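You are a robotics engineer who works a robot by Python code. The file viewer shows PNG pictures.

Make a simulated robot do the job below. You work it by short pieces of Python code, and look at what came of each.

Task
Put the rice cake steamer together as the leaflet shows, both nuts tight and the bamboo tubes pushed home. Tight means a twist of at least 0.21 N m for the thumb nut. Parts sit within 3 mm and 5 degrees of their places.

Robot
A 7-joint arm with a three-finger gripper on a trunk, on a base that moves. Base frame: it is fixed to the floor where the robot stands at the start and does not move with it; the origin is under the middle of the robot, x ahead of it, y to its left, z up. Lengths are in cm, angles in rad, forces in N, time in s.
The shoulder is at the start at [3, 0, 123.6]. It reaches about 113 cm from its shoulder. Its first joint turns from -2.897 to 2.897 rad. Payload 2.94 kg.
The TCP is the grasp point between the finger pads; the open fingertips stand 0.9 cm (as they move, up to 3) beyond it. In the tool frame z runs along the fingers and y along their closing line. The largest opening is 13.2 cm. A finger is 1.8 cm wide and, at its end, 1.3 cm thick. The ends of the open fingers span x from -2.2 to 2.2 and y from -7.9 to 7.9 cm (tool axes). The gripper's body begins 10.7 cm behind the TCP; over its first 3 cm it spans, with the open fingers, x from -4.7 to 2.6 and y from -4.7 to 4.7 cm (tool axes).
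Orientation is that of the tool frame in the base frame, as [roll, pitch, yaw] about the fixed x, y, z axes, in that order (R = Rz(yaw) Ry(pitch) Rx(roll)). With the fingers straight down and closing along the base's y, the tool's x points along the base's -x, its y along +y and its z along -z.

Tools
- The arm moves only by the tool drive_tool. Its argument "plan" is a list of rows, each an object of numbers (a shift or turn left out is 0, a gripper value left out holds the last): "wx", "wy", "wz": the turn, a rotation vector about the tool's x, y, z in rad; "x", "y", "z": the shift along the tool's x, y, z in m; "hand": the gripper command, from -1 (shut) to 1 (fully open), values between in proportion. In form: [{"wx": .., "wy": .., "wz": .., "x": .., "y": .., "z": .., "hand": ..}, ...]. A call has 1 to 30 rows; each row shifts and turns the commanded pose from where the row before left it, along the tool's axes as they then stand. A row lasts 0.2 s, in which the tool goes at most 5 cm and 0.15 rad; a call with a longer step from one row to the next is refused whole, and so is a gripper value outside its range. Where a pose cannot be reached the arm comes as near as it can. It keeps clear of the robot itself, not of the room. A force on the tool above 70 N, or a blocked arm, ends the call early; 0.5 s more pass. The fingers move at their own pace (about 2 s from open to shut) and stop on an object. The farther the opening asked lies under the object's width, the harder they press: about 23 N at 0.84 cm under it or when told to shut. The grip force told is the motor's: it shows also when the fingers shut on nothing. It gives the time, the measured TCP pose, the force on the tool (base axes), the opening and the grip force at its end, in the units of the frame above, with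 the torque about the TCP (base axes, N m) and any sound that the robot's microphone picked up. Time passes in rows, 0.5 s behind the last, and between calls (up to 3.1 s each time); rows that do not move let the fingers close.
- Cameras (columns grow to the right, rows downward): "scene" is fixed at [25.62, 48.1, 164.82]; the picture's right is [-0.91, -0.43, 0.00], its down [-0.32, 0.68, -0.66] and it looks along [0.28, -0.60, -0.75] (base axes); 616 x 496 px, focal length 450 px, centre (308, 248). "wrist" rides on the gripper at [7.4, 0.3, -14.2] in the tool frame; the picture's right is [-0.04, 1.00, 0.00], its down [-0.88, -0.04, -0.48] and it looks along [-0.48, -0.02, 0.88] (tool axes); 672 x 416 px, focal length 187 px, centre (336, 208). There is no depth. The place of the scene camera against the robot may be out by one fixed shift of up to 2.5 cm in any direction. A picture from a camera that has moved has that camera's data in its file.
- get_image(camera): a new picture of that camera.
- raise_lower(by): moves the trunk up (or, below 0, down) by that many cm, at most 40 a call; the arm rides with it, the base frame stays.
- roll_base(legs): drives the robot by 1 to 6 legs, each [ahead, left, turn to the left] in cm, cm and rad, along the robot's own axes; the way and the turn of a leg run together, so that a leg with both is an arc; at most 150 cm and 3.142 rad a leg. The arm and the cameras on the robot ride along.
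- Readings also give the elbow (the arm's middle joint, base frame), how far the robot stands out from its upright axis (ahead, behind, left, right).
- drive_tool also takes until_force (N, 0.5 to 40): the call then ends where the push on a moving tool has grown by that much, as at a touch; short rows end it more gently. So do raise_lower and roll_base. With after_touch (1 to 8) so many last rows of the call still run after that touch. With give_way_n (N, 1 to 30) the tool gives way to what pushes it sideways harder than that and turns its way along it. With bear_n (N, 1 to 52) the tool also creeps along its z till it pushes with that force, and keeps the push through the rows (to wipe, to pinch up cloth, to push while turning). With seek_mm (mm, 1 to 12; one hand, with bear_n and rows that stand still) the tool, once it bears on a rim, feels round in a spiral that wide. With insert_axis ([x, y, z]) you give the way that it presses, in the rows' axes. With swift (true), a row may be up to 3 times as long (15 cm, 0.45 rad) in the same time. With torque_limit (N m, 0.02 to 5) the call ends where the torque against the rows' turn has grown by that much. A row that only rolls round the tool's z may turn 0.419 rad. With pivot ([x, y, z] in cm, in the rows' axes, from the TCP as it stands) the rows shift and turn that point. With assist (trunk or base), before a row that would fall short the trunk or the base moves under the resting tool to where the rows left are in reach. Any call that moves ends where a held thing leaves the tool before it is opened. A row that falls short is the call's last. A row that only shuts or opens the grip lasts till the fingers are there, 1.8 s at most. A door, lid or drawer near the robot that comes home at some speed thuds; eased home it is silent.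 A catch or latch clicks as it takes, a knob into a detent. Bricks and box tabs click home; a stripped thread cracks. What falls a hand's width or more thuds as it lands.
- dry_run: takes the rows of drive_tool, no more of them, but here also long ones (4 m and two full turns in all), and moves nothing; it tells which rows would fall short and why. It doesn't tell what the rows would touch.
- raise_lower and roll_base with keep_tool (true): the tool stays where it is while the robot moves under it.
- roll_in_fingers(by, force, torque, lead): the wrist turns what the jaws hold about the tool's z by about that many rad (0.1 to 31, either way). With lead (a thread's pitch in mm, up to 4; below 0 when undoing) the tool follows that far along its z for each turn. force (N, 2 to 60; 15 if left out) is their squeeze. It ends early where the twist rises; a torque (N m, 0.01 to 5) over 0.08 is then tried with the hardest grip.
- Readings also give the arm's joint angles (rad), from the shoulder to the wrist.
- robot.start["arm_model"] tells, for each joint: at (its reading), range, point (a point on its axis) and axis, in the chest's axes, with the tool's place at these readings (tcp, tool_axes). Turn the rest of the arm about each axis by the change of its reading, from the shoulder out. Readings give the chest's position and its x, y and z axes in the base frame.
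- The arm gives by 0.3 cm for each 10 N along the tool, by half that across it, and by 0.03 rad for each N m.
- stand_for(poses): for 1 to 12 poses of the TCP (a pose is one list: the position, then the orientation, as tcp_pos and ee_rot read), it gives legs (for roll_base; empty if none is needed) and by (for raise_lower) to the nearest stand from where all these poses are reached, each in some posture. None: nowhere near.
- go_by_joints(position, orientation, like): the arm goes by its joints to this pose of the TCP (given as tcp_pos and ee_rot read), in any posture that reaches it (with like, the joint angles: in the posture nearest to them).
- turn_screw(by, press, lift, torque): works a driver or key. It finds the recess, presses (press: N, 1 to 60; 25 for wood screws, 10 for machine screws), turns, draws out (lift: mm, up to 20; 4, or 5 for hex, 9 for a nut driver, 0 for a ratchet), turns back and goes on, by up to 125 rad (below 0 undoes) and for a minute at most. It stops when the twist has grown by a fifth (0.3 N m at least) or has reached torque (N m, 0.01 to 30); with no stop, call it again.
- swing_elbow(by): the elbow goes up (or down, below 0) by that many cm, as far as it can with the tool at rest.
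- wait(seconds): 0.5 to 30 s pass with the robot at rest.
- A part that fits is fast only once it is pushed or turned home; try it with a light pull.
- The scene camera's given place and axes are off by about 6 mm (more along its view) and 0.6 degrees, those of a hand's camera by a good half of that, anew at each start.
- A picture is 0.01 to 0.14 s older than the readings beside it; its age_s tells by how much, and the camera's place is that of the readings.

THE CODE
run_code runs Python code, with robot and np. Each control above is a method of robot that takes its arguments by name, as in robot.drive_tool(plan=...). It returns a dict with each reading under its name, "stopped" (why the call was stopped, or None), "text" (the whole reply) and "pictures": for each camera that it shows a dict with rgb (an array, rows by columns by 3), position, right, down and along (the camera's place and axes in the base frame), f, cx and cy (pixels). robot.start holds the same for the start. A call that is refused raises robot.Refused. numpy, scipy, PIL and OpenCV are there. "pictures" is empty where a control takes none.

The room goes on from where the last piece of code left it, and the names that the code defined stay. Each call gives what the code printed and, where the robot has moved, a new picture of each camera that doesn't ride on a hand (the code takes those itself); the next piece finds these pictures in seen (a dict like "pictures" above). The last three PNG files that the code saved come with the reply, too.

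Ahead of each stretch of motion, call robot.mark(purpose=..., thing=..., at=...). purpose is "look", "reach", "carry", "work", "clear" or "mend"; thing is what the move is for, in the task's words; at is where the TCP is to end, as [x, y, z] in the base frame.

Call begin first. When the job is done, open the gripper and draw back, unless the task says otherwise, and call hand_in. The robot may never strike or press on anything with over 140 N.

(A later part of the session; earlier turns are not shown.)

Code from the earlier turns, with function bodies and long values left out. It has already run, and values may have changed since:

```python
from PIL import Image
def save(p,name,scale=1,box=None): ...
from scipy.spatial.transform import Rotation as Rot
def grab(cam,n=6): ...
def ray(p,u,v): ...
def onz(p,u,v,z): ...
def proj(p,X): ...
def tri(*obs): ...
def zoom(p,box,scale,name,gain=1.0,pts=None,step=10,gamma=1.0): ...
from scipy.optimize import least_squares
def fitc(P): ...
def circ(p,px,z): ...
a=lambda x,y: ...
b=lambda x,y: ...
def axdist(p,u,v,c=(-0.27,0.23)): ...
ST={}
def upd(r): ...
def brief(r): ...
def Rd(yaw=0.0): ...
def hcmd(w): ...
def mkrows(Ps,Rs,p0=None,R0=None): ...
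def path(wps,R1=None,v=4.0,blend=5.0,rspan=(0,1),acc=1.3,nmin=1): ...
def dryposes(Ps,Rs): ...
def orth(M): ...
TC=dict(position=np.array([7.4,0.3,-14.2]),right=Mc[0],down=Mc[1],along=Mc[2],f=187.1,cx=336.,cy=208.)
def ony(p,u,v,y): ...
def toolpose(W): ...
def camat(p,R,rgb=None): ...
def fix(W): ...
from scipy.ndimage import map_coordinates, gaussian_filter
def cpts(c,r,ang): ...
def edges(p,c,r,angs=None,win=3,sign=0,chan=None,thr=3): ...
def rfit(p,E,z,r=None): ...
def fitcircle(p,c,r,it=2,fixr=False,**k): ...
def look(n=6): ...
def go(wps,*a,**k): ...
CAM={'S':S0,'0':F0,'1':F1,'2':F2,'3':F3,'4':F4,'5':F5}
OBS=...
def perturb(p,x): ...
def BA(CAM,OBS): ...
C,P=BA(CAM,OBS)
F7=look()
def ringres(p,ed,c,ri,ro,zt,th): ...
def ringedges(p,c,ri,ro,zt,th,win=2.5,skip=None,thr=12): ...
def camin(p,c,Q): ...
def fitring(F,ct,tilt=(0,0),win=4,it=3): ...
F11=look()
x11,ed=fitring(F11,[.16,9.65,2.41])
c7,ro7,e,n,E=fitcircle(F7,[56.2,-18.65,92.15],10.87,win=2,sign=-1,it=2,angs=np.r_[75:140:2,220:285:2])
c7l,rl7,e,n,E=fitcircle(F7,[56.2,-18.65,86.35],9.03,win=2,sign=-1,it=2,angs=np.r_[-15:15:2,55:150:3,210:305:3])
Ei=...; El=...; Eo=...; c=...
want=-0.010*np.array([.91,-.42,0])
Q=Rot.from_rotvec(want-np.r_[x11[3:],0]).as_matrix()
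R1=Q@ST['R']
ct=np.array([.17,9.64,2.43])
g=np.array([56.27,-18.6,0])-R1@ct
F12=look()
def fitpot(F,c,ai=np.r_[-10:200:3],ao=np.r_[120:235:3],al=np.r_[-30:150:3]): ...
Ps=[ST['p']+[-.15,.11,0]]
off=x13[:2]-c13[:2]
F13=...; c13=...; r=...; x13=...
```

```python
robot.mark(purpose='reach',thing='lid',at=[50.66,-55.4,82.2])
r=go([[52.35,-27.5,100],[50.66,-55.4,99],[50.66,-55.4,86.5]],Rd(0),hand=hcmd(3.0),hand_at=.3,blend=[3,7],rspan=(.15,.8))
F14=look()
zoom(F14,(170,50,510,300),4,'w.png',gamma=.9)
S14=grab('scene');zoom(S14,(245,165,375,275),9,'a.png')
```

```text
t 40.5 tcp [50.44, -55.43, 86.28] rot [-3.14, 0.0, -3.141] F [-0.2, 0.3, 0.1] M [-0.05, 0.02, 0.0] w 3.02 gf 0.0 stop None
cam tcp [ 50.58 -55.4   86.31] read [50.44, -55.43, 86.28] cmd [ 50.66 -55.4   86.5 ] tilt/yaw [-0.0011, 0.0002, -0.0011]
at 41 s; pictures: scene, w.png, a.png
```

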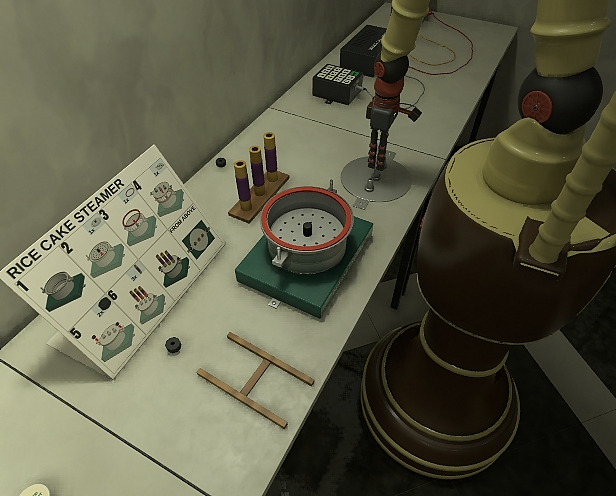

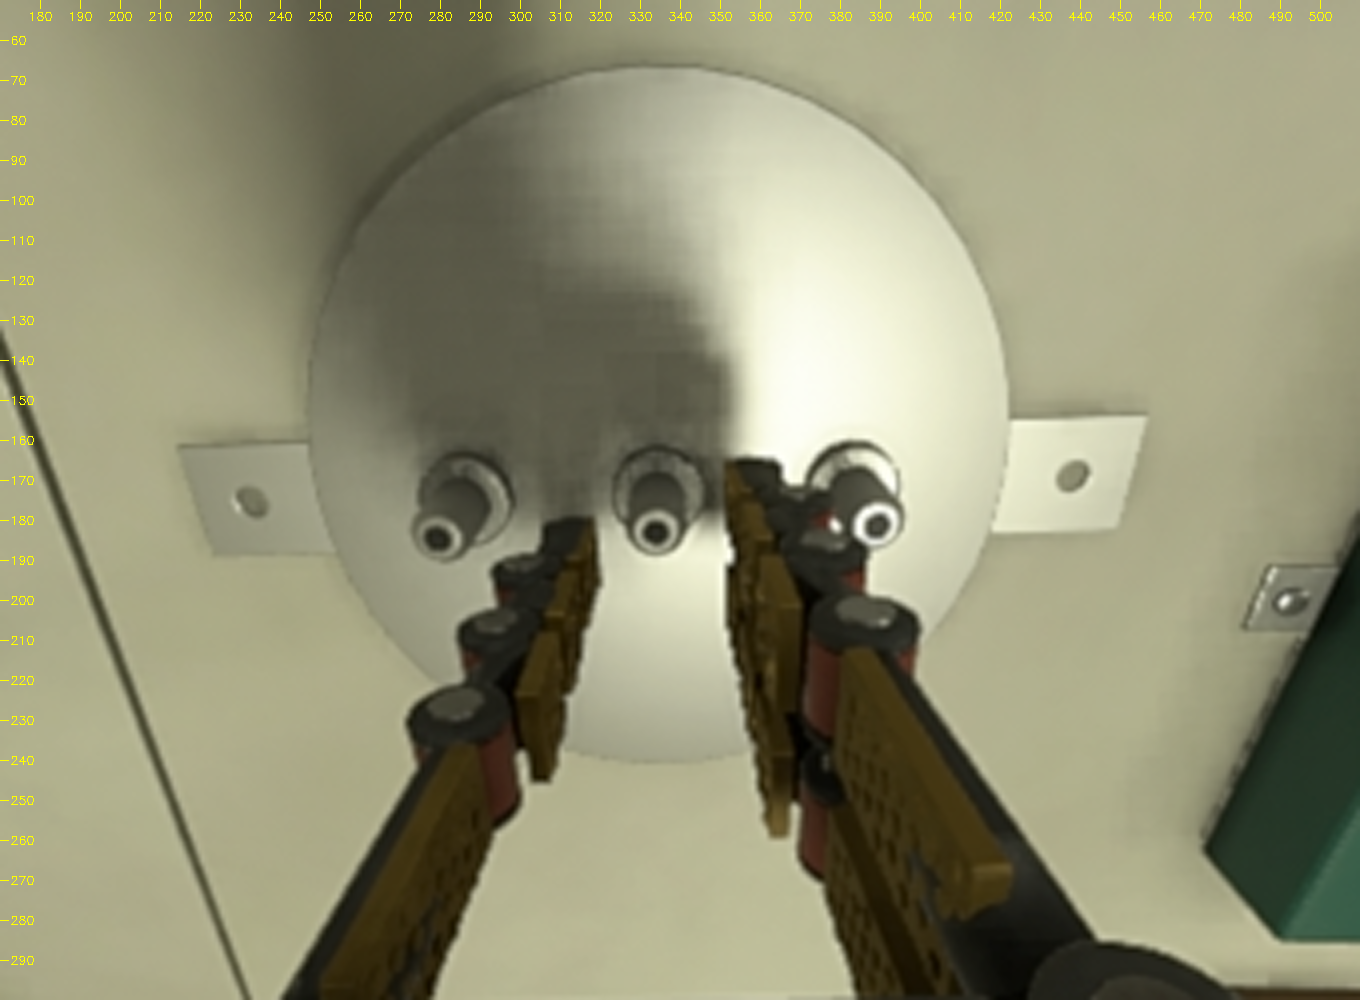

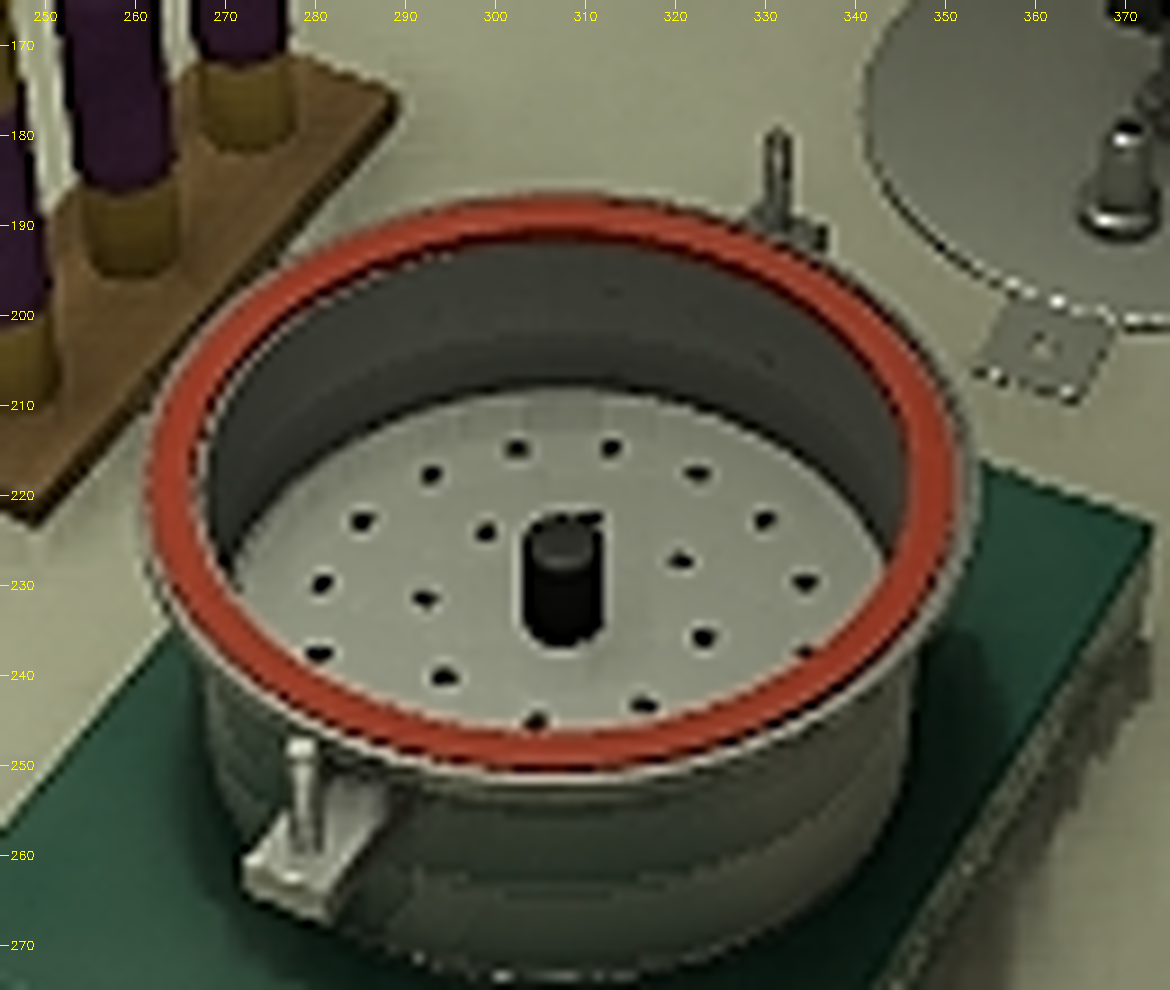

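```python
cl,rl,e,n,E=fitcircle(F14,[50.62,-55.4,78.15],10.55,win=3,it=3,angs=np.r_[-15:15:2,105:255:3,50:75:3,285:310:3]);print('lid',cl,rl,e,n)
h1=onz(F14,232.9,175.3,78.15);h2=onz(F14,438,169,78.15);print(h1,h2,(h1+h2)/2,np.linalg.norm(h2-h1),np.arctan2(-(h2-h1)[0],(h2-h1)[1]))
for z in (81,81.3,81.6): 
    N=[onz(F14,*px,z) for px in [(279.3,184.5),(333.8,183),(389,181.3)]];print(*N)
CAM['14']=F14;CAM['11']=F11
OBS['lidhole_far']['14']=(232.9,175.3);OBS['lidhole_near']['14']=(438,169)
OBS['noz1top']['14']=(279.3,184.5);OBS['noz2top']['14']=(333.8,183);OBS['noz3top']['14']=(389,181.3)
OBS['lidhole_near']['11']=(258.9,186.7);OBS['stud_near_top']['11']=(610,127.5);OBS['basecorner_top']['11']=(275.8,125)
OBS['noz3top']['11']=(219.7,210.7);OBS['noz2top']['11']=(196.3,223.3)
C,P=BA(CAM,OBS); SC=C['S']
zoom(F14,(210,145,330,205),11,'w.png',gamma=.9)
zoom(F14,(340,145,460,205),11,'a.png',gamma=1.2)
zoom(F11,(165,160,285,250),10,'b.png',gamma=1)
```

```text
lid [ 50.75 -55.59  78.15] 10.567262141751684 0.015 79
[ 50.49 -68.19  78.15] [ 50.8  -42.93  78.15] [ 50.65 -55.56  78.15] 25.261893247305416 -0.012224802883733555
[ 50.89 -61.68  81.  ] [ 50.98 -55.63  81.  ] [ 51.05 -49.55  81.  ]
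[ 50.78 -61.58  81.3 ] [ 50.86 -55.62  81.3 ] [ 50.93 -49.63  81.3 ]
[ 50.67 -61.48  81.6 ] [ 50.75 -55.61  81.6 ] [ 50.82 -49.72  81.6 ]
S [-1.19  0.21  0.09] [0.002, -0.0104, -0.0091]
0 [0.03 0.01 0.13] [-0.0004, -0.0027, 0.0016]
1 [ 0.04 -0.02  0.01] [-0.0004, -0.0019, -0.0004]
2 [-0.1  -0.09 -0.06] [-0.0017, 0.0012, 0.0007]
3 [-0.02 -0.06 -0.03] [-0.001, -0.0006, 0.001]
4 [0.04 0.08 0.02] [0.0011, 0.0009, -0.0013]
5 [-0.02  0.01 -0.01] [0.0001, 0.0003, 0.0003]
6 [ 0.04  0.05 -0.02] [-0.0001, -0.002, 0.0005]
14 [-0.06  0.1  -0.06] [0.001, 0.0005, 0.0005]
11 [ 0.05 -0.09  0.05] [-0.0005, -0.0003, 0.0002]
lidhole_far [ 50.45 -68.03  78.15] {'S': [0.2, 0.3], '0': [-0.2, 0.1], '1': [0.2, -0.5], '14': [-0.0, 0.3]}
lidhole_near [ 50.72 -42.85  78.18] {'S': [-0.1, 0.0], '0': [0.2, -0.3], '6': [-0.2, 0.1], '14': [-0.0, 0.2], '11': [-0.1, -0.3]}
noz1top [ 50.59 -61.35  81.49] {'S': [-0.0, 0.1], '0': [-0.5, 0.1], '1': [-0.0, 1.2], '14': [0.1, -0.3]}
noz2top [ 50.67 -55.48  81.55] {'S': [0.1, 0.1], '0': [-0.2, 0.2], '14': [0.1, -0.1], '11': [0.1, 0.1]}
noz3top [ 50.66 -49.65  81.72] {'S': [0.3, 0.1], '0': [-0.0, 0.5], '14': [-0.0, -0.2], '11': [0.2, 0.1]}
stud_far_top [ 55.5  -31.41  93.68] {'S': [-0.0, 0.2], '0': [-0.0, 0.1], '6': [-0.0, -0.0]}
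stud_near_top [57.05 -6.22 93.93] {'S': [0.1, -0.1], '1': [-0.2, -0.1], '6': [0.1, -0.0], '11': [0.0, 0.1]}
basecorner_top [ 44.08 -32.79  82.26] {'S': [-0.0, -0.3], '0': [0.5, -0.0], '1': [-0.2, -0.0], '6': [0.3, -0.0], '11': [-0.3, 0.1]}
basecorner_top2 [45.96 -3.21 82.53] {'S': [-0.2, 0.0], '1': [0.2, -0.3], '6': [-0.2, 0.0]}
rackcorner [ 74.2  -44.67  78.97] {'S': [-0.0, -0.2], '0': [0.7, -0.3], '2': [-0.4, -0.2], '3': [-0.4, -0.3], '4': [1.1, 0.7]}
rackcorner2 [ 80.98 -45.22  79.36] {'2': [0.2, 0.1], '3': [0.4, 0.2], '4': [-0.9, -0.7], '5': [0.0, -0.1], '1': [-0.1, 0.9]}
rackcorner3 [ 75.57 -22.91  79.28] {'S': [0.0, 0.0], '2': [0.0, 0.0]}
plate0 [ 78.98 -59.87  78.06] {'S': [-0.5, -0.4], '2': [-0.0, -0.1], '1': [0.0, -0.4]}
tube1t [ 78.84 -27.31  94.28] {'S': [-0.1, -0.1], '1': [0.0, -0.1]}
tube2t [ 78.43 -34.29  94.23] {'S': [0.0, 0.0], '1': [-0.0, 0.1]}
nutB [ 96.11 -41.68  79.84] {'S': [-0.0, -0.0], '2': [0.0, -0.0]}
leaf [ 77.42 -13.99  78.43] {'S': [0.2, 0.2], '1': [-0.0, 0.4]}
at 41 s; pictures: w.png, a.png, b.png
```

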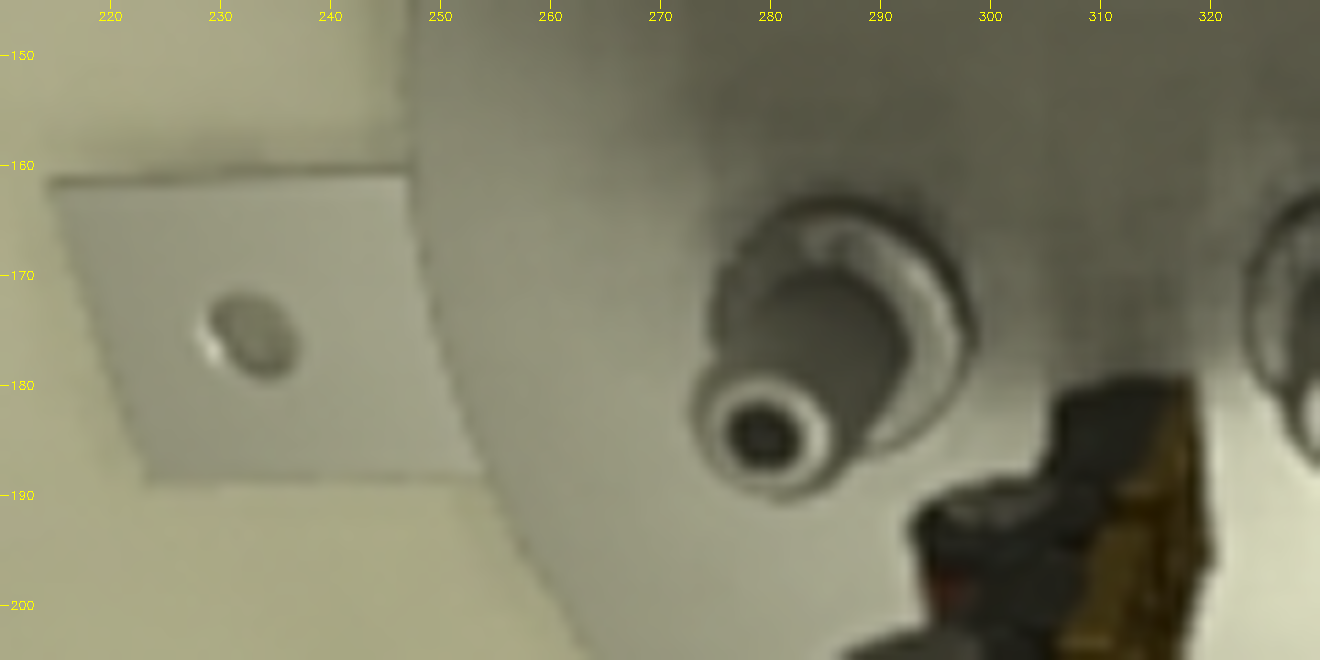

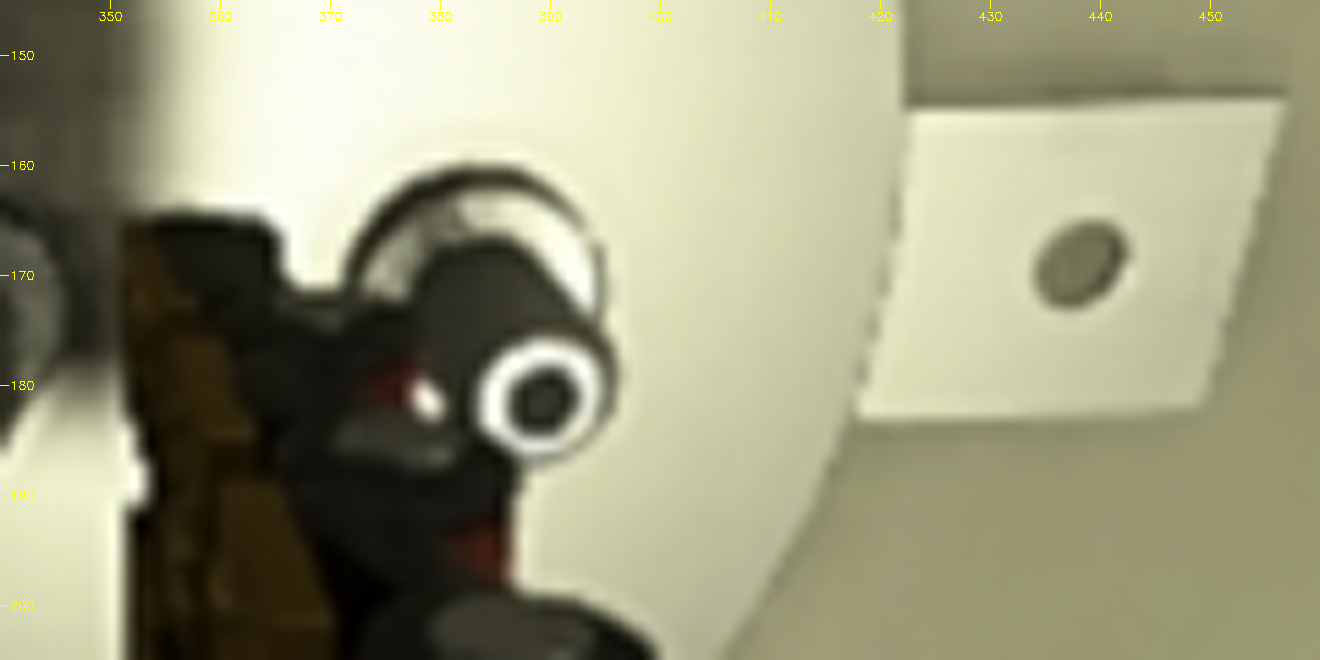

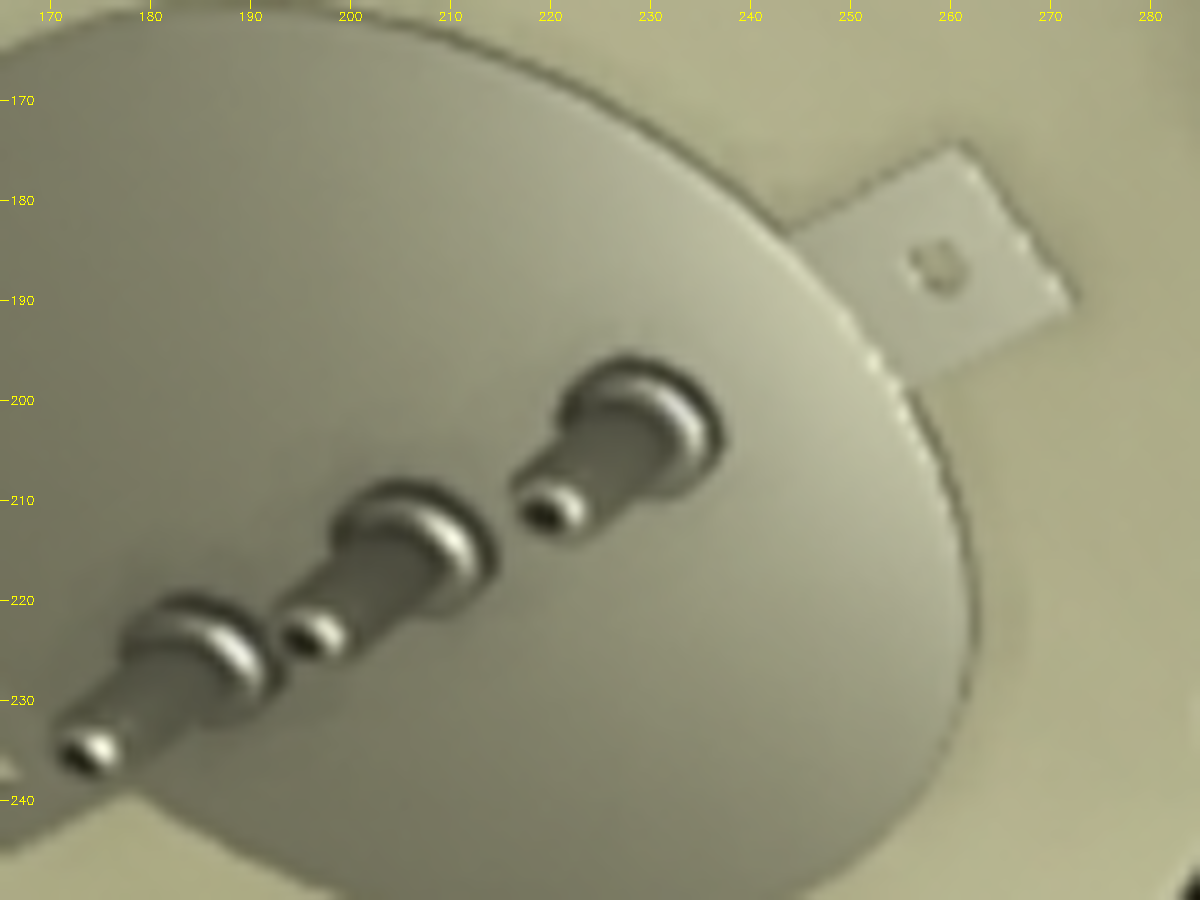

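```python
r=go([[50.68,-55.66,82.25]],Rd(-0.003),hand=hcmd(2.6),v=1.4,acc=.8)
F15=look()
AL=np.r_[-15:15:2,105:255:3,50:75:3,285:310:3]
cl,rl,e,n,E=fitcircle(F15,[50.73,-55.6,78.15],10.56,win=4,it=3,angs=AL);ct=F15['R'].T@(cl-F15['p']);print('lid',cl,rl,e,n,ct)
if e<.04 and n>50 and abs(ct[0])<.25 and abs(ct[1])<.3:
    r=upd(robot.drive_tool(plan=[dict(hand=-1.0)]));brief(r)
    F15=look()
    cl,rl,e,n,E=fitcircle(F15,cl,rl,win=4,it=3,angs=AL);ct=F15['R'].T@(cl-F15['p']);print('lid',cl,rl,e,n,ct)
zoom(F15,(170,30,510,300),4,'w.png',gamma=.9,pts=E)
```

```text
t 41.8 tcp [50.55, -55.76, 82.41] rot [3.141, -0.006, -3.142] F [0.5, -0.2, 0.0] M [0.01, 0.04, 0.01] w 2.6 gf 0.1 stop None
cam tcp [ 50.58 -55.7   82.36] read [50.55, -55.76, 82.41] cmd [ 50.68 -55.66  82.25] tilt/yaw [0.0008, 0.0038, -0.0009]
lid [ 50.59 -55.54  78.15] 10.54970135814499 0.013 80 [-0.04  0.16  4.21]
t 42.8 tcp [50.58, -55.63, 82.31] rot [3.137, -0.002, 3.14] F [-1.6, -0.8, 0.0] M [0.02, 0.01, -0.01] w 1.62 gf 22.7 stop None
cam tcp [ 50.71 -55.7   82.42] read [50.58, -55.63, 82.31] cmd [ 50.68 -55.66  82.25] tilt/yaw [0.0046, 0.0017, -0.0005]
lid [ 50.74 -55.65  78.15] 10.603190829370805 0.013 82 [-0.05  0.03  4.27]
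at 43 s; pictures: scene, w.png
```

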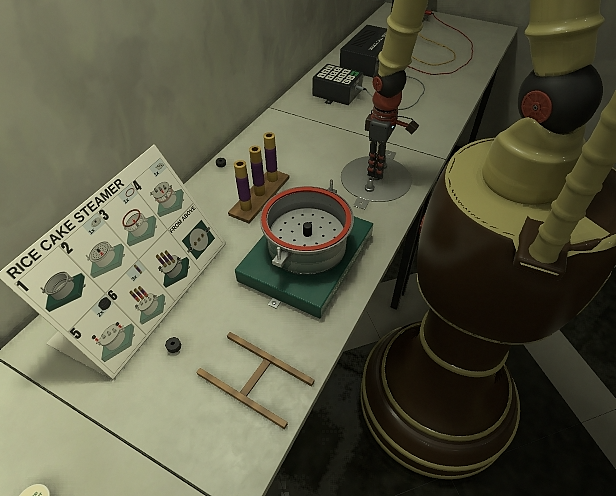

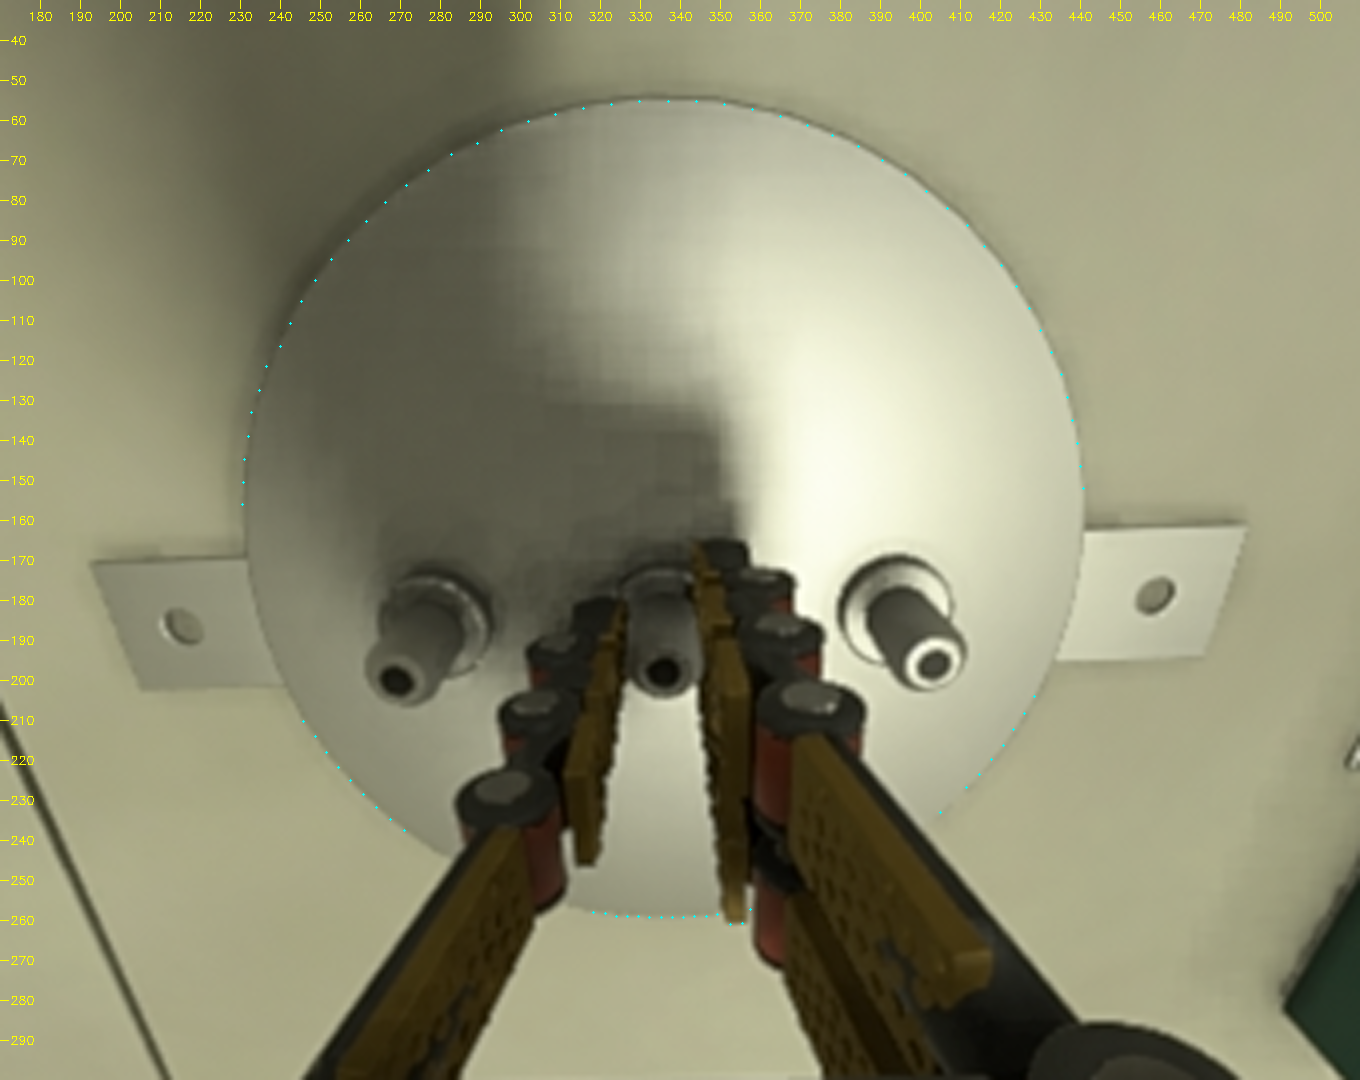

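```python
def toolpt(u,v,z): return onz(TC,u,v,z)
H1=toolpt(215.7,186.5,4.22);H2=toolpt(458.8,178.7,4.22);print(H1,H2,np.linalg.norm(H2-H1))
s1,s2=P['stud_far_top'],P['stud_near_top']; ys=np.arctan2(-(s2-s1)[0],(s2-s1)[1]); 
hv=Rd(0)@(H2-H1); yh=np.arctan2(-hv[0],hv[1]); print(ys,yh)
RL=Rd(ys-yh)
robot.mark(purpose='carry',thing='lid',at=[56.25,-18.8,96.8])
r=go([[50.7,-55.6,101.5],[52.6,-24,101.2],[53.25,-18.7,99.3]],RL,blend=[6,4],v=3.5,acc=1.0)
F16=look()
zoom(F16,(170,30,510,300),4,'w.png',gamma=.9)
zoom(F16,(180,155,280,235),12,'a.png');zoom(F16,(400,150,500,230),12,'b.png')
```

```text
[  0.16 -12.64   4.22] [-0.08 12.72  4.22] 25.358901925238346
-0.061293870927536444 -0.009119823837771785
t 47.7 tcp [53.31, -18.53, 98.89] rot [-3.14, 0.002, 3.095] F [-0.4, 0.3, -3.8] M [0.0, -0.01, 0.0] w 1.62 gf 22.8 stop None
cam tcp [ 53.28 -18.51  98.87] read [53.31, -18.53, 98.89] cmd [ 53.25 -18.7   99.3 ] tilt/yaw [-0.0013, 0.0002, -0.0474]
at 48 s; pictures: scene, w.png, a.png, b.png
```

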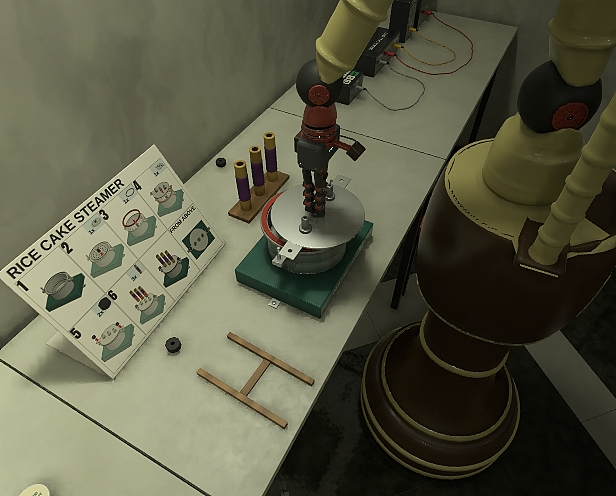

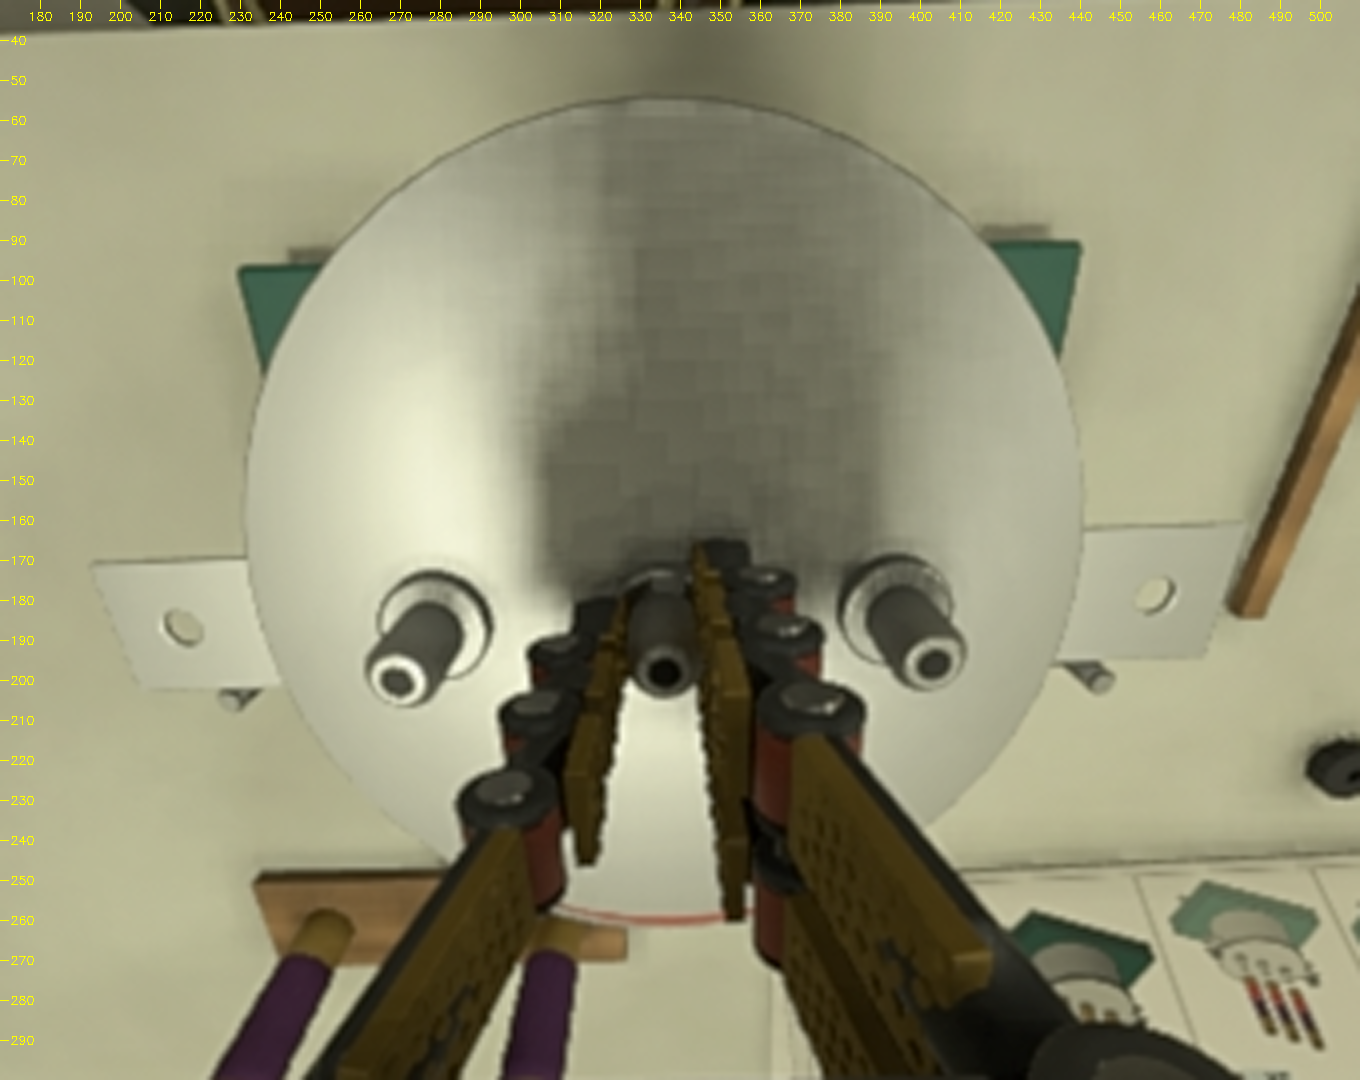

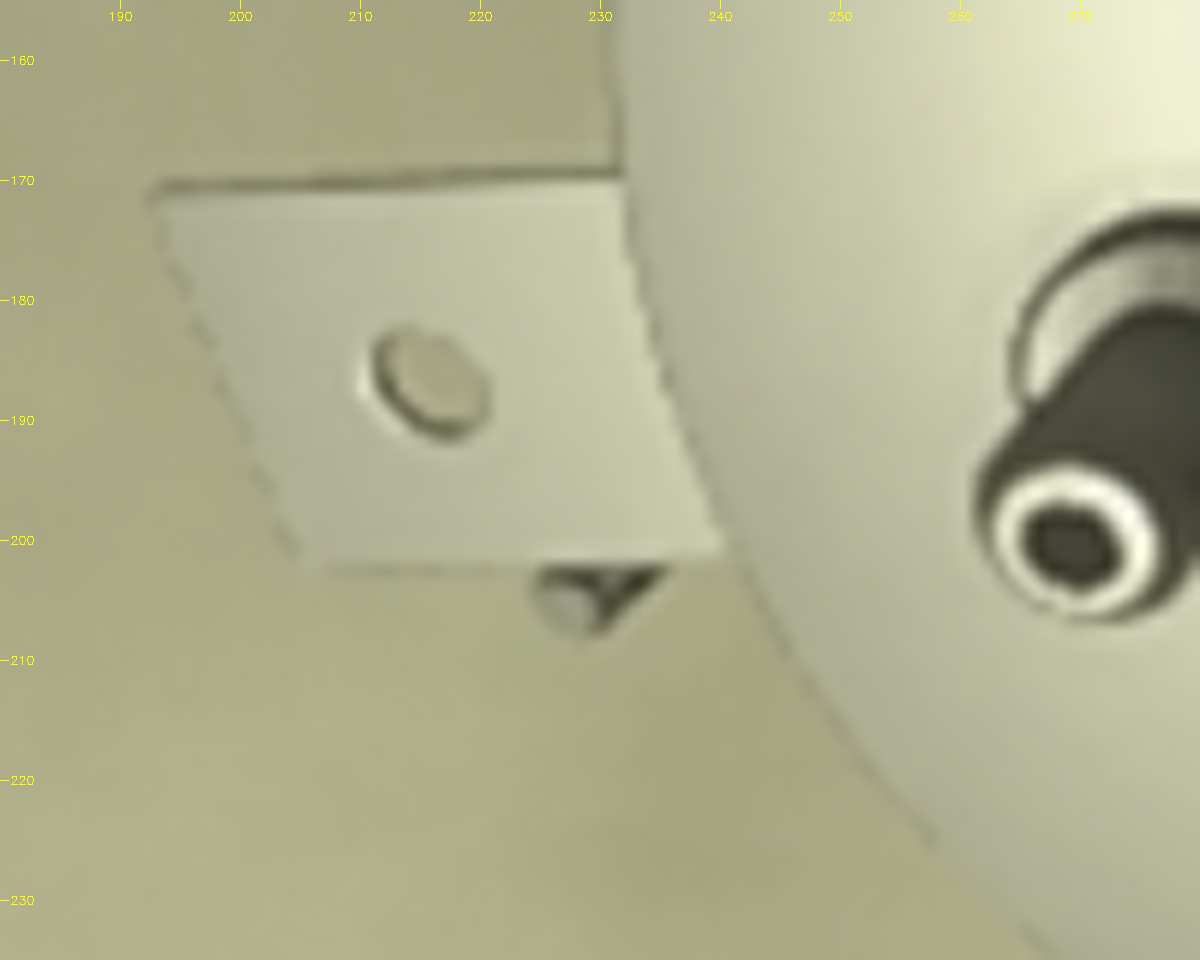

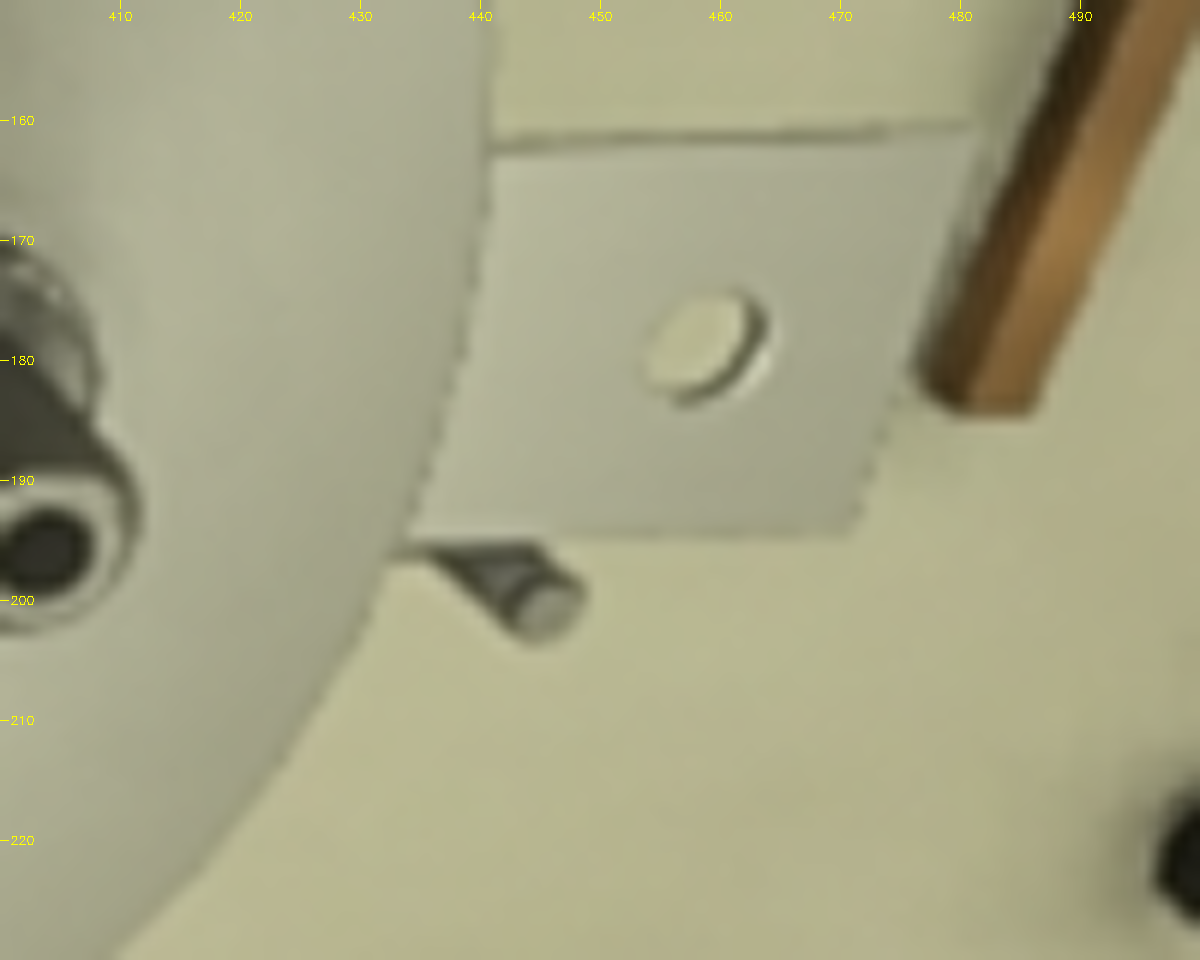

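```python
from scipy.optimize import brentq
def studalign(F,sa,sb,ha=(215.6,187.0),hb=(458.9,179.0)):
    Ha=F['p']+F['R']@toolpt(*ha,4.22);Hb=F['p']+F['R']@toolpt(*hb,4.22);D=np.linalg.norm(Hb-Ha)
    z=brentq(lambda z:np.linalg.norm(onz(F,*sa,z)-onz(F,*sb,z))-D,85,100)
    Sa,Sb=onz(F,*sa,z),onz(F,*sb,z)
    an=lambda v:np.arctan2(-v[0],v[1])
    print('holes',Ha,Hb,'studs',Sa,Sb,'shift',(Sa+Sb-Ha-Hb)/2,'turn',round(an(Sb-Sa)-an(Hb-Ha),4))
    return (Sa+Sb-Ha-Hb)/2,an(Sb-Sa)-an(Hb-Ha)
sh,tn=studalign(F16,(227.7,205.3),(445.7,200.4))
```

```text
holes [ 52.58 -31.17  94.67] [54.   -5.8  94.63] studs [ 55.3  -31.43  93.6 ] [56.94 -6.08 93.6 ] shift [ 2.83 -0.27 -1.04] turn -0.0089
at 48 s; pictures: none, as the robot has not moved
```

```python
R1=Rot.from_euler('z',tn).as_matrix()@ST['R']; p0=ST['p'].copy()
r=go([p0+[sh[0],sh[1],-.1],p0+[sh[0],sh[1],-.65]],R1,v=1.0,acc=.6,blend=.4,kw=dict(until_force=4))
F17=look()
def two(F,name,boxes=((195,168,240,208),(436,160,481,200)),sc=16,**k):
    ims=[]
    for bx in boxes:
        zoom(F,bx,sc,'/tmp/t.png',step=5,**k);ims.append(np.array(Image.open('/tmp/t.png')))
    Image.fromarray(np.hstack(ims)).save(name)
two(F17,'a.png')
```

```text
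t 49.6 tcp [56.19, -19.05, 98.47] rot [-3.139, -0.001, 3.085] F [0.3, -0.3, -5.2] M [-0.01, 0.03, -0.05] w 1.62 gf 23.0 stop None
cam tcp [ 56.24 -18.98  98.58] read [56.19, -19.05, 98.47] cmd [ 56.12 -18.78  98.22] tilt/yaw [-0.0025, 0.0002, -0.0548]
at 50 s; pictures: scene, t.png, a.png
```

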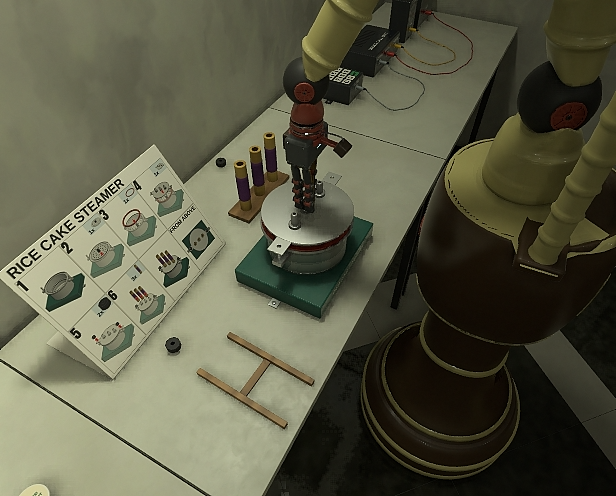

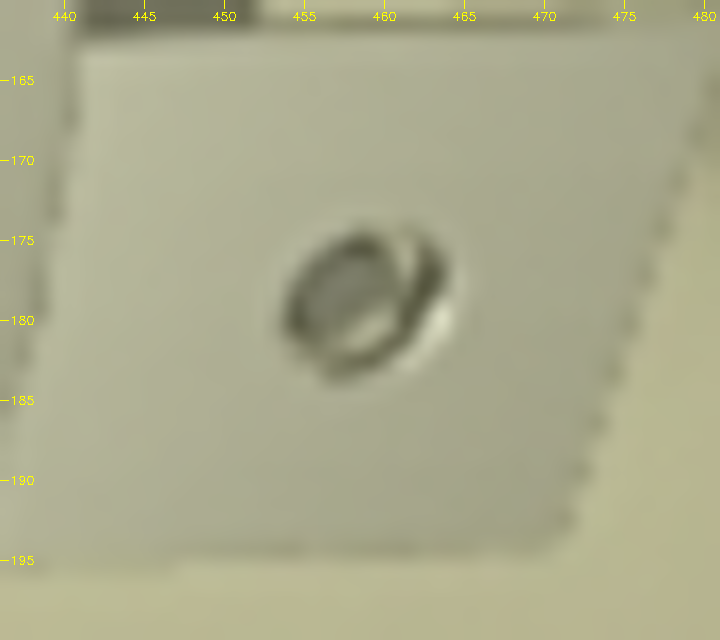

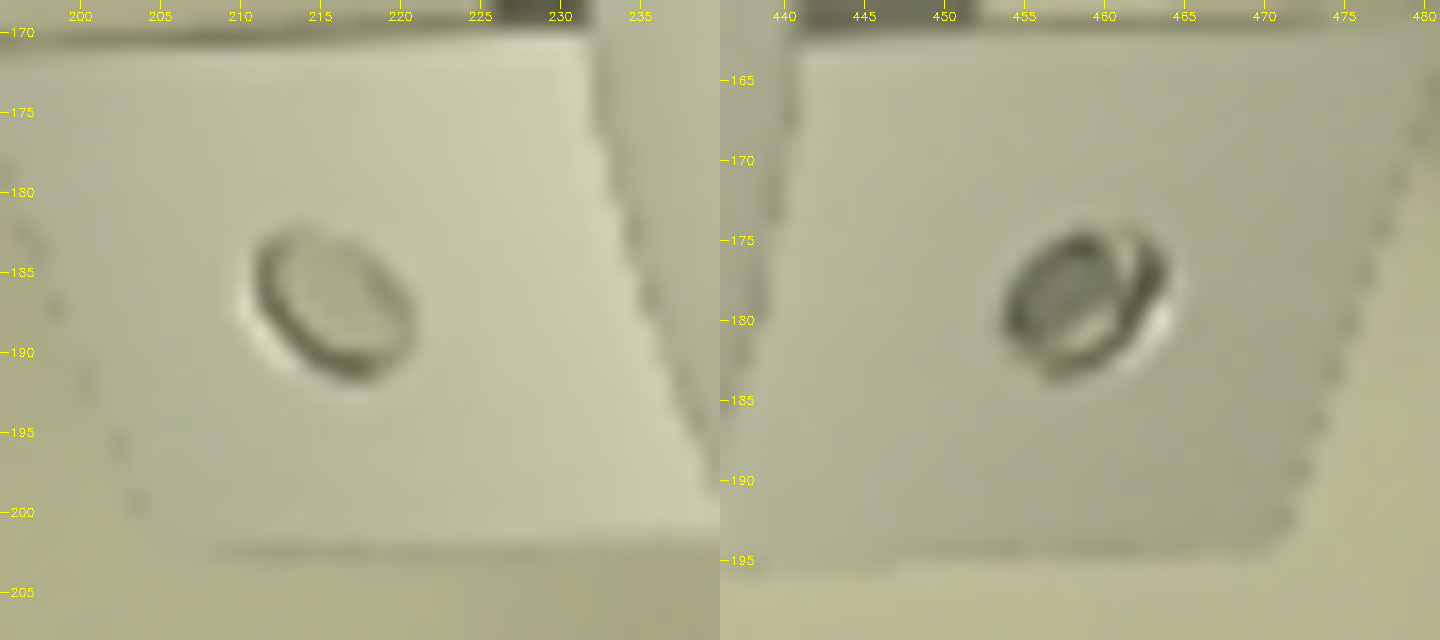

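```python
Sa=np.array([55.3,-31.43,93.6]);Sb=np.array([56.94,-6.08,93.6])
print(proj(F17,[Sa,Sb]))
studalign(F17,(221.5,183.6),(457.3,177.7))
def track(Fa,Fb,X,half=7,search=6):
    "pixel in Fb of the patch round X's projection in Fa (level plane warp)"
    ua=proj(Fa,X); ub=proj(Fb,X)
    ga=Fa['rgb'].astype(np.float32).mean(2);gb=Fb['rgb'].astype(np.float32).mean(2)
    oo=np.array([(i,j) for j in range(-half,half+1) for i in range(-half,half+1)],float)
    qa=proj(Fa,np.array([onz(Fb,*(ub+o),X[2]) for o in oo]))
    t=map_coordinates(ga,[qa[:,1]-.5,qa[:,0]-.5],order=1);t=(t-t.mean())/t.std()
    def cost(d):
        q=ub+d+oo;v=map_coordinates(gb,[q[:,1]-.5,q[:,0]-.5],order=1);return (v-v.mean())/v.std()-t
    best=min([(np.sum(cost(np.array([i,j]))**2),i,j) for i in range(-search,search+1) for j in range(-search,search+1)])
    s=least_squares(cost,np.array(best[1:],float)+.1,diff_step=None,x_scale=1);return ub+s.x,np.mean(s.fun**2)
def refine(Fa,Fb,feats,sp=.2,sr=.002):
    Xs=[onz(Fa,u,v,z) for u,v,z in feats]; T_=[track(Fa,Fb,X) for X in Xs]
    ok=[i for i,t in enumerate(T_) if t[1]<.15]
    cam=lambda x:camat(Fb['p']+x[:3],Rot.from_rotvec(x[3:]).as_matrix()@Fb['R'],Fb['rgb'])
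    f=lambda x:np.r_[np.ravel([(proj(cam(x),Xs[i])-T_[i][0])/.25 for i in ok]),x[:3]/sp,x[3:]/sr]
    s=least_squares(f,np.zeros(6),loss='soft_l1');print('refine',s.x[:3],s.x[3:].round(4).tolist(),'res px',(s.fun[:-6]*.25).round(1).tolist(),[round(t[1],2) for t in T_])
    return cam(s.x)
F17r=refine(F16,F17,[(229.5,97,82.4),(440.3,90.5,82.4),(233,250.5,79.1),(486,184,79.2),(506,222,79.3),(240,270.5,79.1)])
print(proj(F17r,[Sa,Sb]))
for H in ((215.6,187.0),(458.9,179.0)): print(F17r['p']+F17r['R']@toolpt(*H,4.22))
zoom(F17,(170,30,510,300),4,'w.png',gamma=.9)
```

```text
[[221.05 182.88]
 [457.1  175.6 ]]
holes [ 55.44 -31.64  94.39] [57.04 -6.28 94.33] studs [ 55.37 -31.38  93.64] [57.16 -6.04 93.64] shift [ 0.03  0.25 -0.72] turn -0.0076
refine [-0.25  0.02 -0.09] [-0.0011, 0.0007, -0.0005] res px [-0.0, -0.1, -0.0, 0.1, -0.1, -0.2, 0.1, -0.0, -0.2, 0.0, 0.5, 1.1] [np.float32(0.0), np.float32(0.01), np.float32(0.01), np.float32(0.01), np.float32(0.03), np.float32(0.01)]
[[221.45 185.35]
 [457.1  178.14]]
[ 55.19 -31.62  94.31]
[56.8  -6.27 94.22]
at 50 s; pictures: w.png
```

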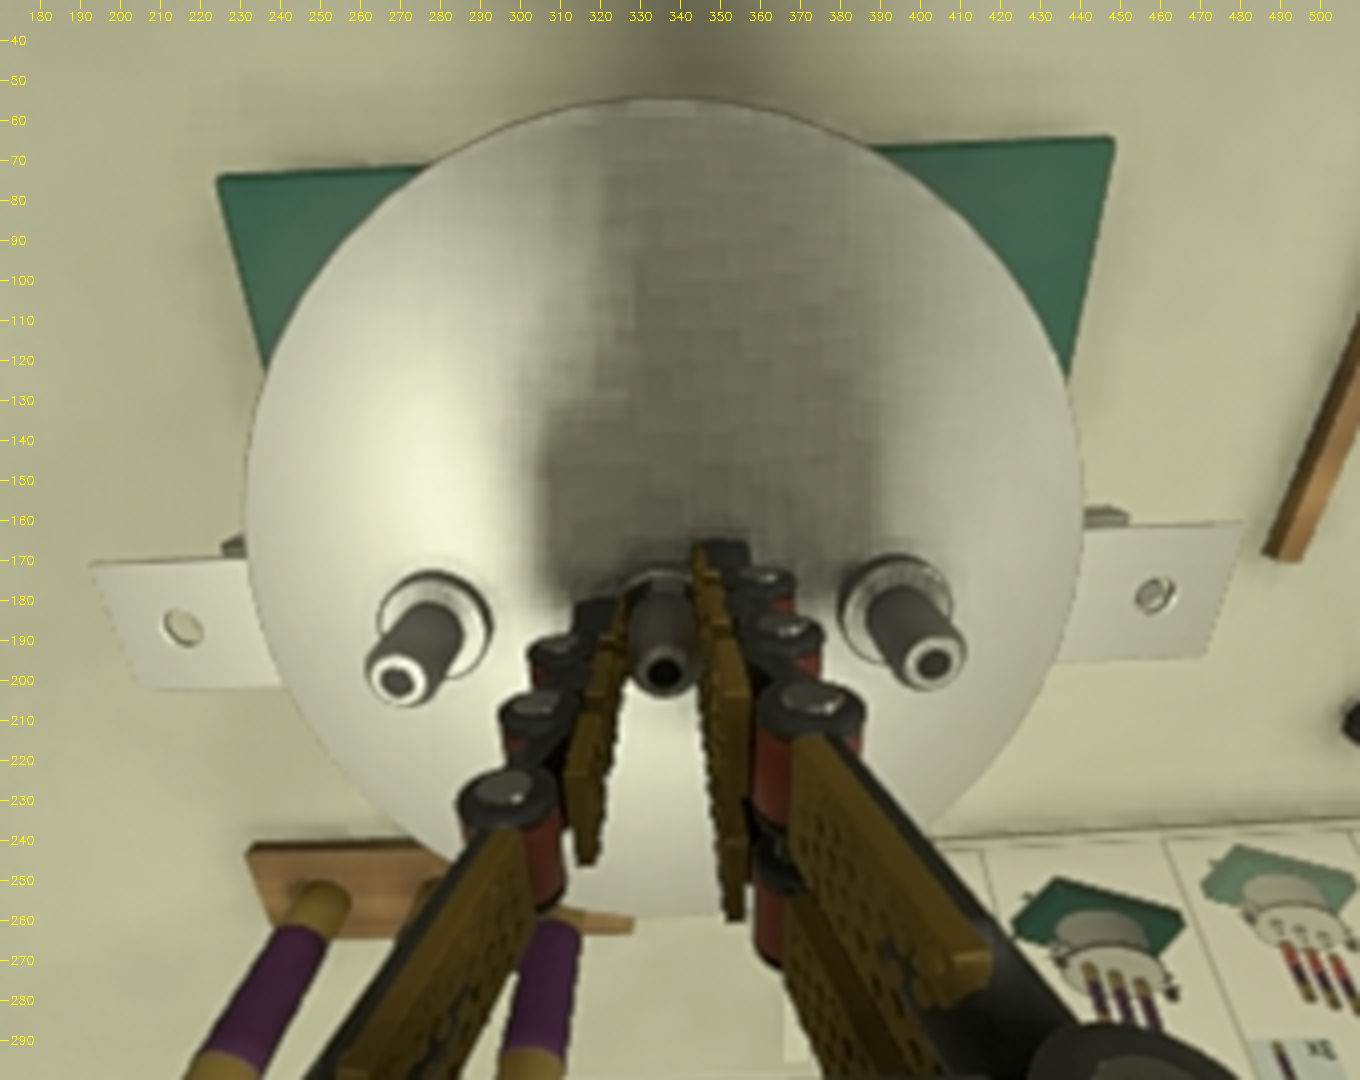

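```python
R1=Rot.from_euler('z',-.002).as_matrix()@ST['R']; p0=ST['p'].copy()
Ps=[p0+[.1,.2,-.15],p0+[.1,.2,-.35]];ST['cmd']=Ps[-1]
r=upd(robot.drive_tool(plan=mkrows(Ps,[R1]*2),until_force=3));brief(r)
F18=look()
FE=[(229.5,97,82.4),(440.3,90.5,82.4),(233,250.5,79.1),(486,184,79.2),(506,222,79.3),(240,270.5,79.1)]
F18r=refine(F16,F18,FE)
print(proj(F18r,[Sa,Sb]))
for H,S_ in (((215.6,187.0),Sa),((458.9,179.0),Sb)): print(S_-(F18r['p']+F18r['R']@toolpt(*H,4.22)))
def two(F,name,boxes=((195,168,240,208),(436,160,481,200)),sc=16,**k):
    ims=[]
    for bx in boxes:
        zoom(F,bx,sc,name,step=5,**k);ims.append(np.array(Image.open(name)))
    Image.fromarray(np.hstack(ims)).save(name)
two(F18,'a.png')
```

```text
t 50.4 tcp [56.19, -18.78, 98.09] rot [-3.139, -0.004, 3.076] F [0.2, 0.1, -4.9] M [0.0, 0.01, 0.06] w 1.62 gf 22.6 stop None
cam tcp [ 56.19 -18.74  98.08] read [56.19, -18.78, 98.09] cmd [ 56.34 -18.78  98.23] tilt/yaw [-0.0014, 0.0035, -0.0637]
refine [-0.03 -0.01 -0.01] [-0.0027, 0.0002, -0.0001] res px [-0.0, -0.1, 0.0, 0.0, -0.1, -0.1, -0.0, 0.0, -0.1, -0.0, 0.4, 1.8] [np.float32(0.0), np.float32(0.0), np.float32(0.0), np.float32(0.01), np.float32(0.03), np.float32(0.01)]
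[[217.19 186.62]
 [457.81 177.34]]
[ 0.07 -0.03 -0.3 ]
[-0.12 -0.02 -0.19]
at 50 s; pictures: scene, a.png
```

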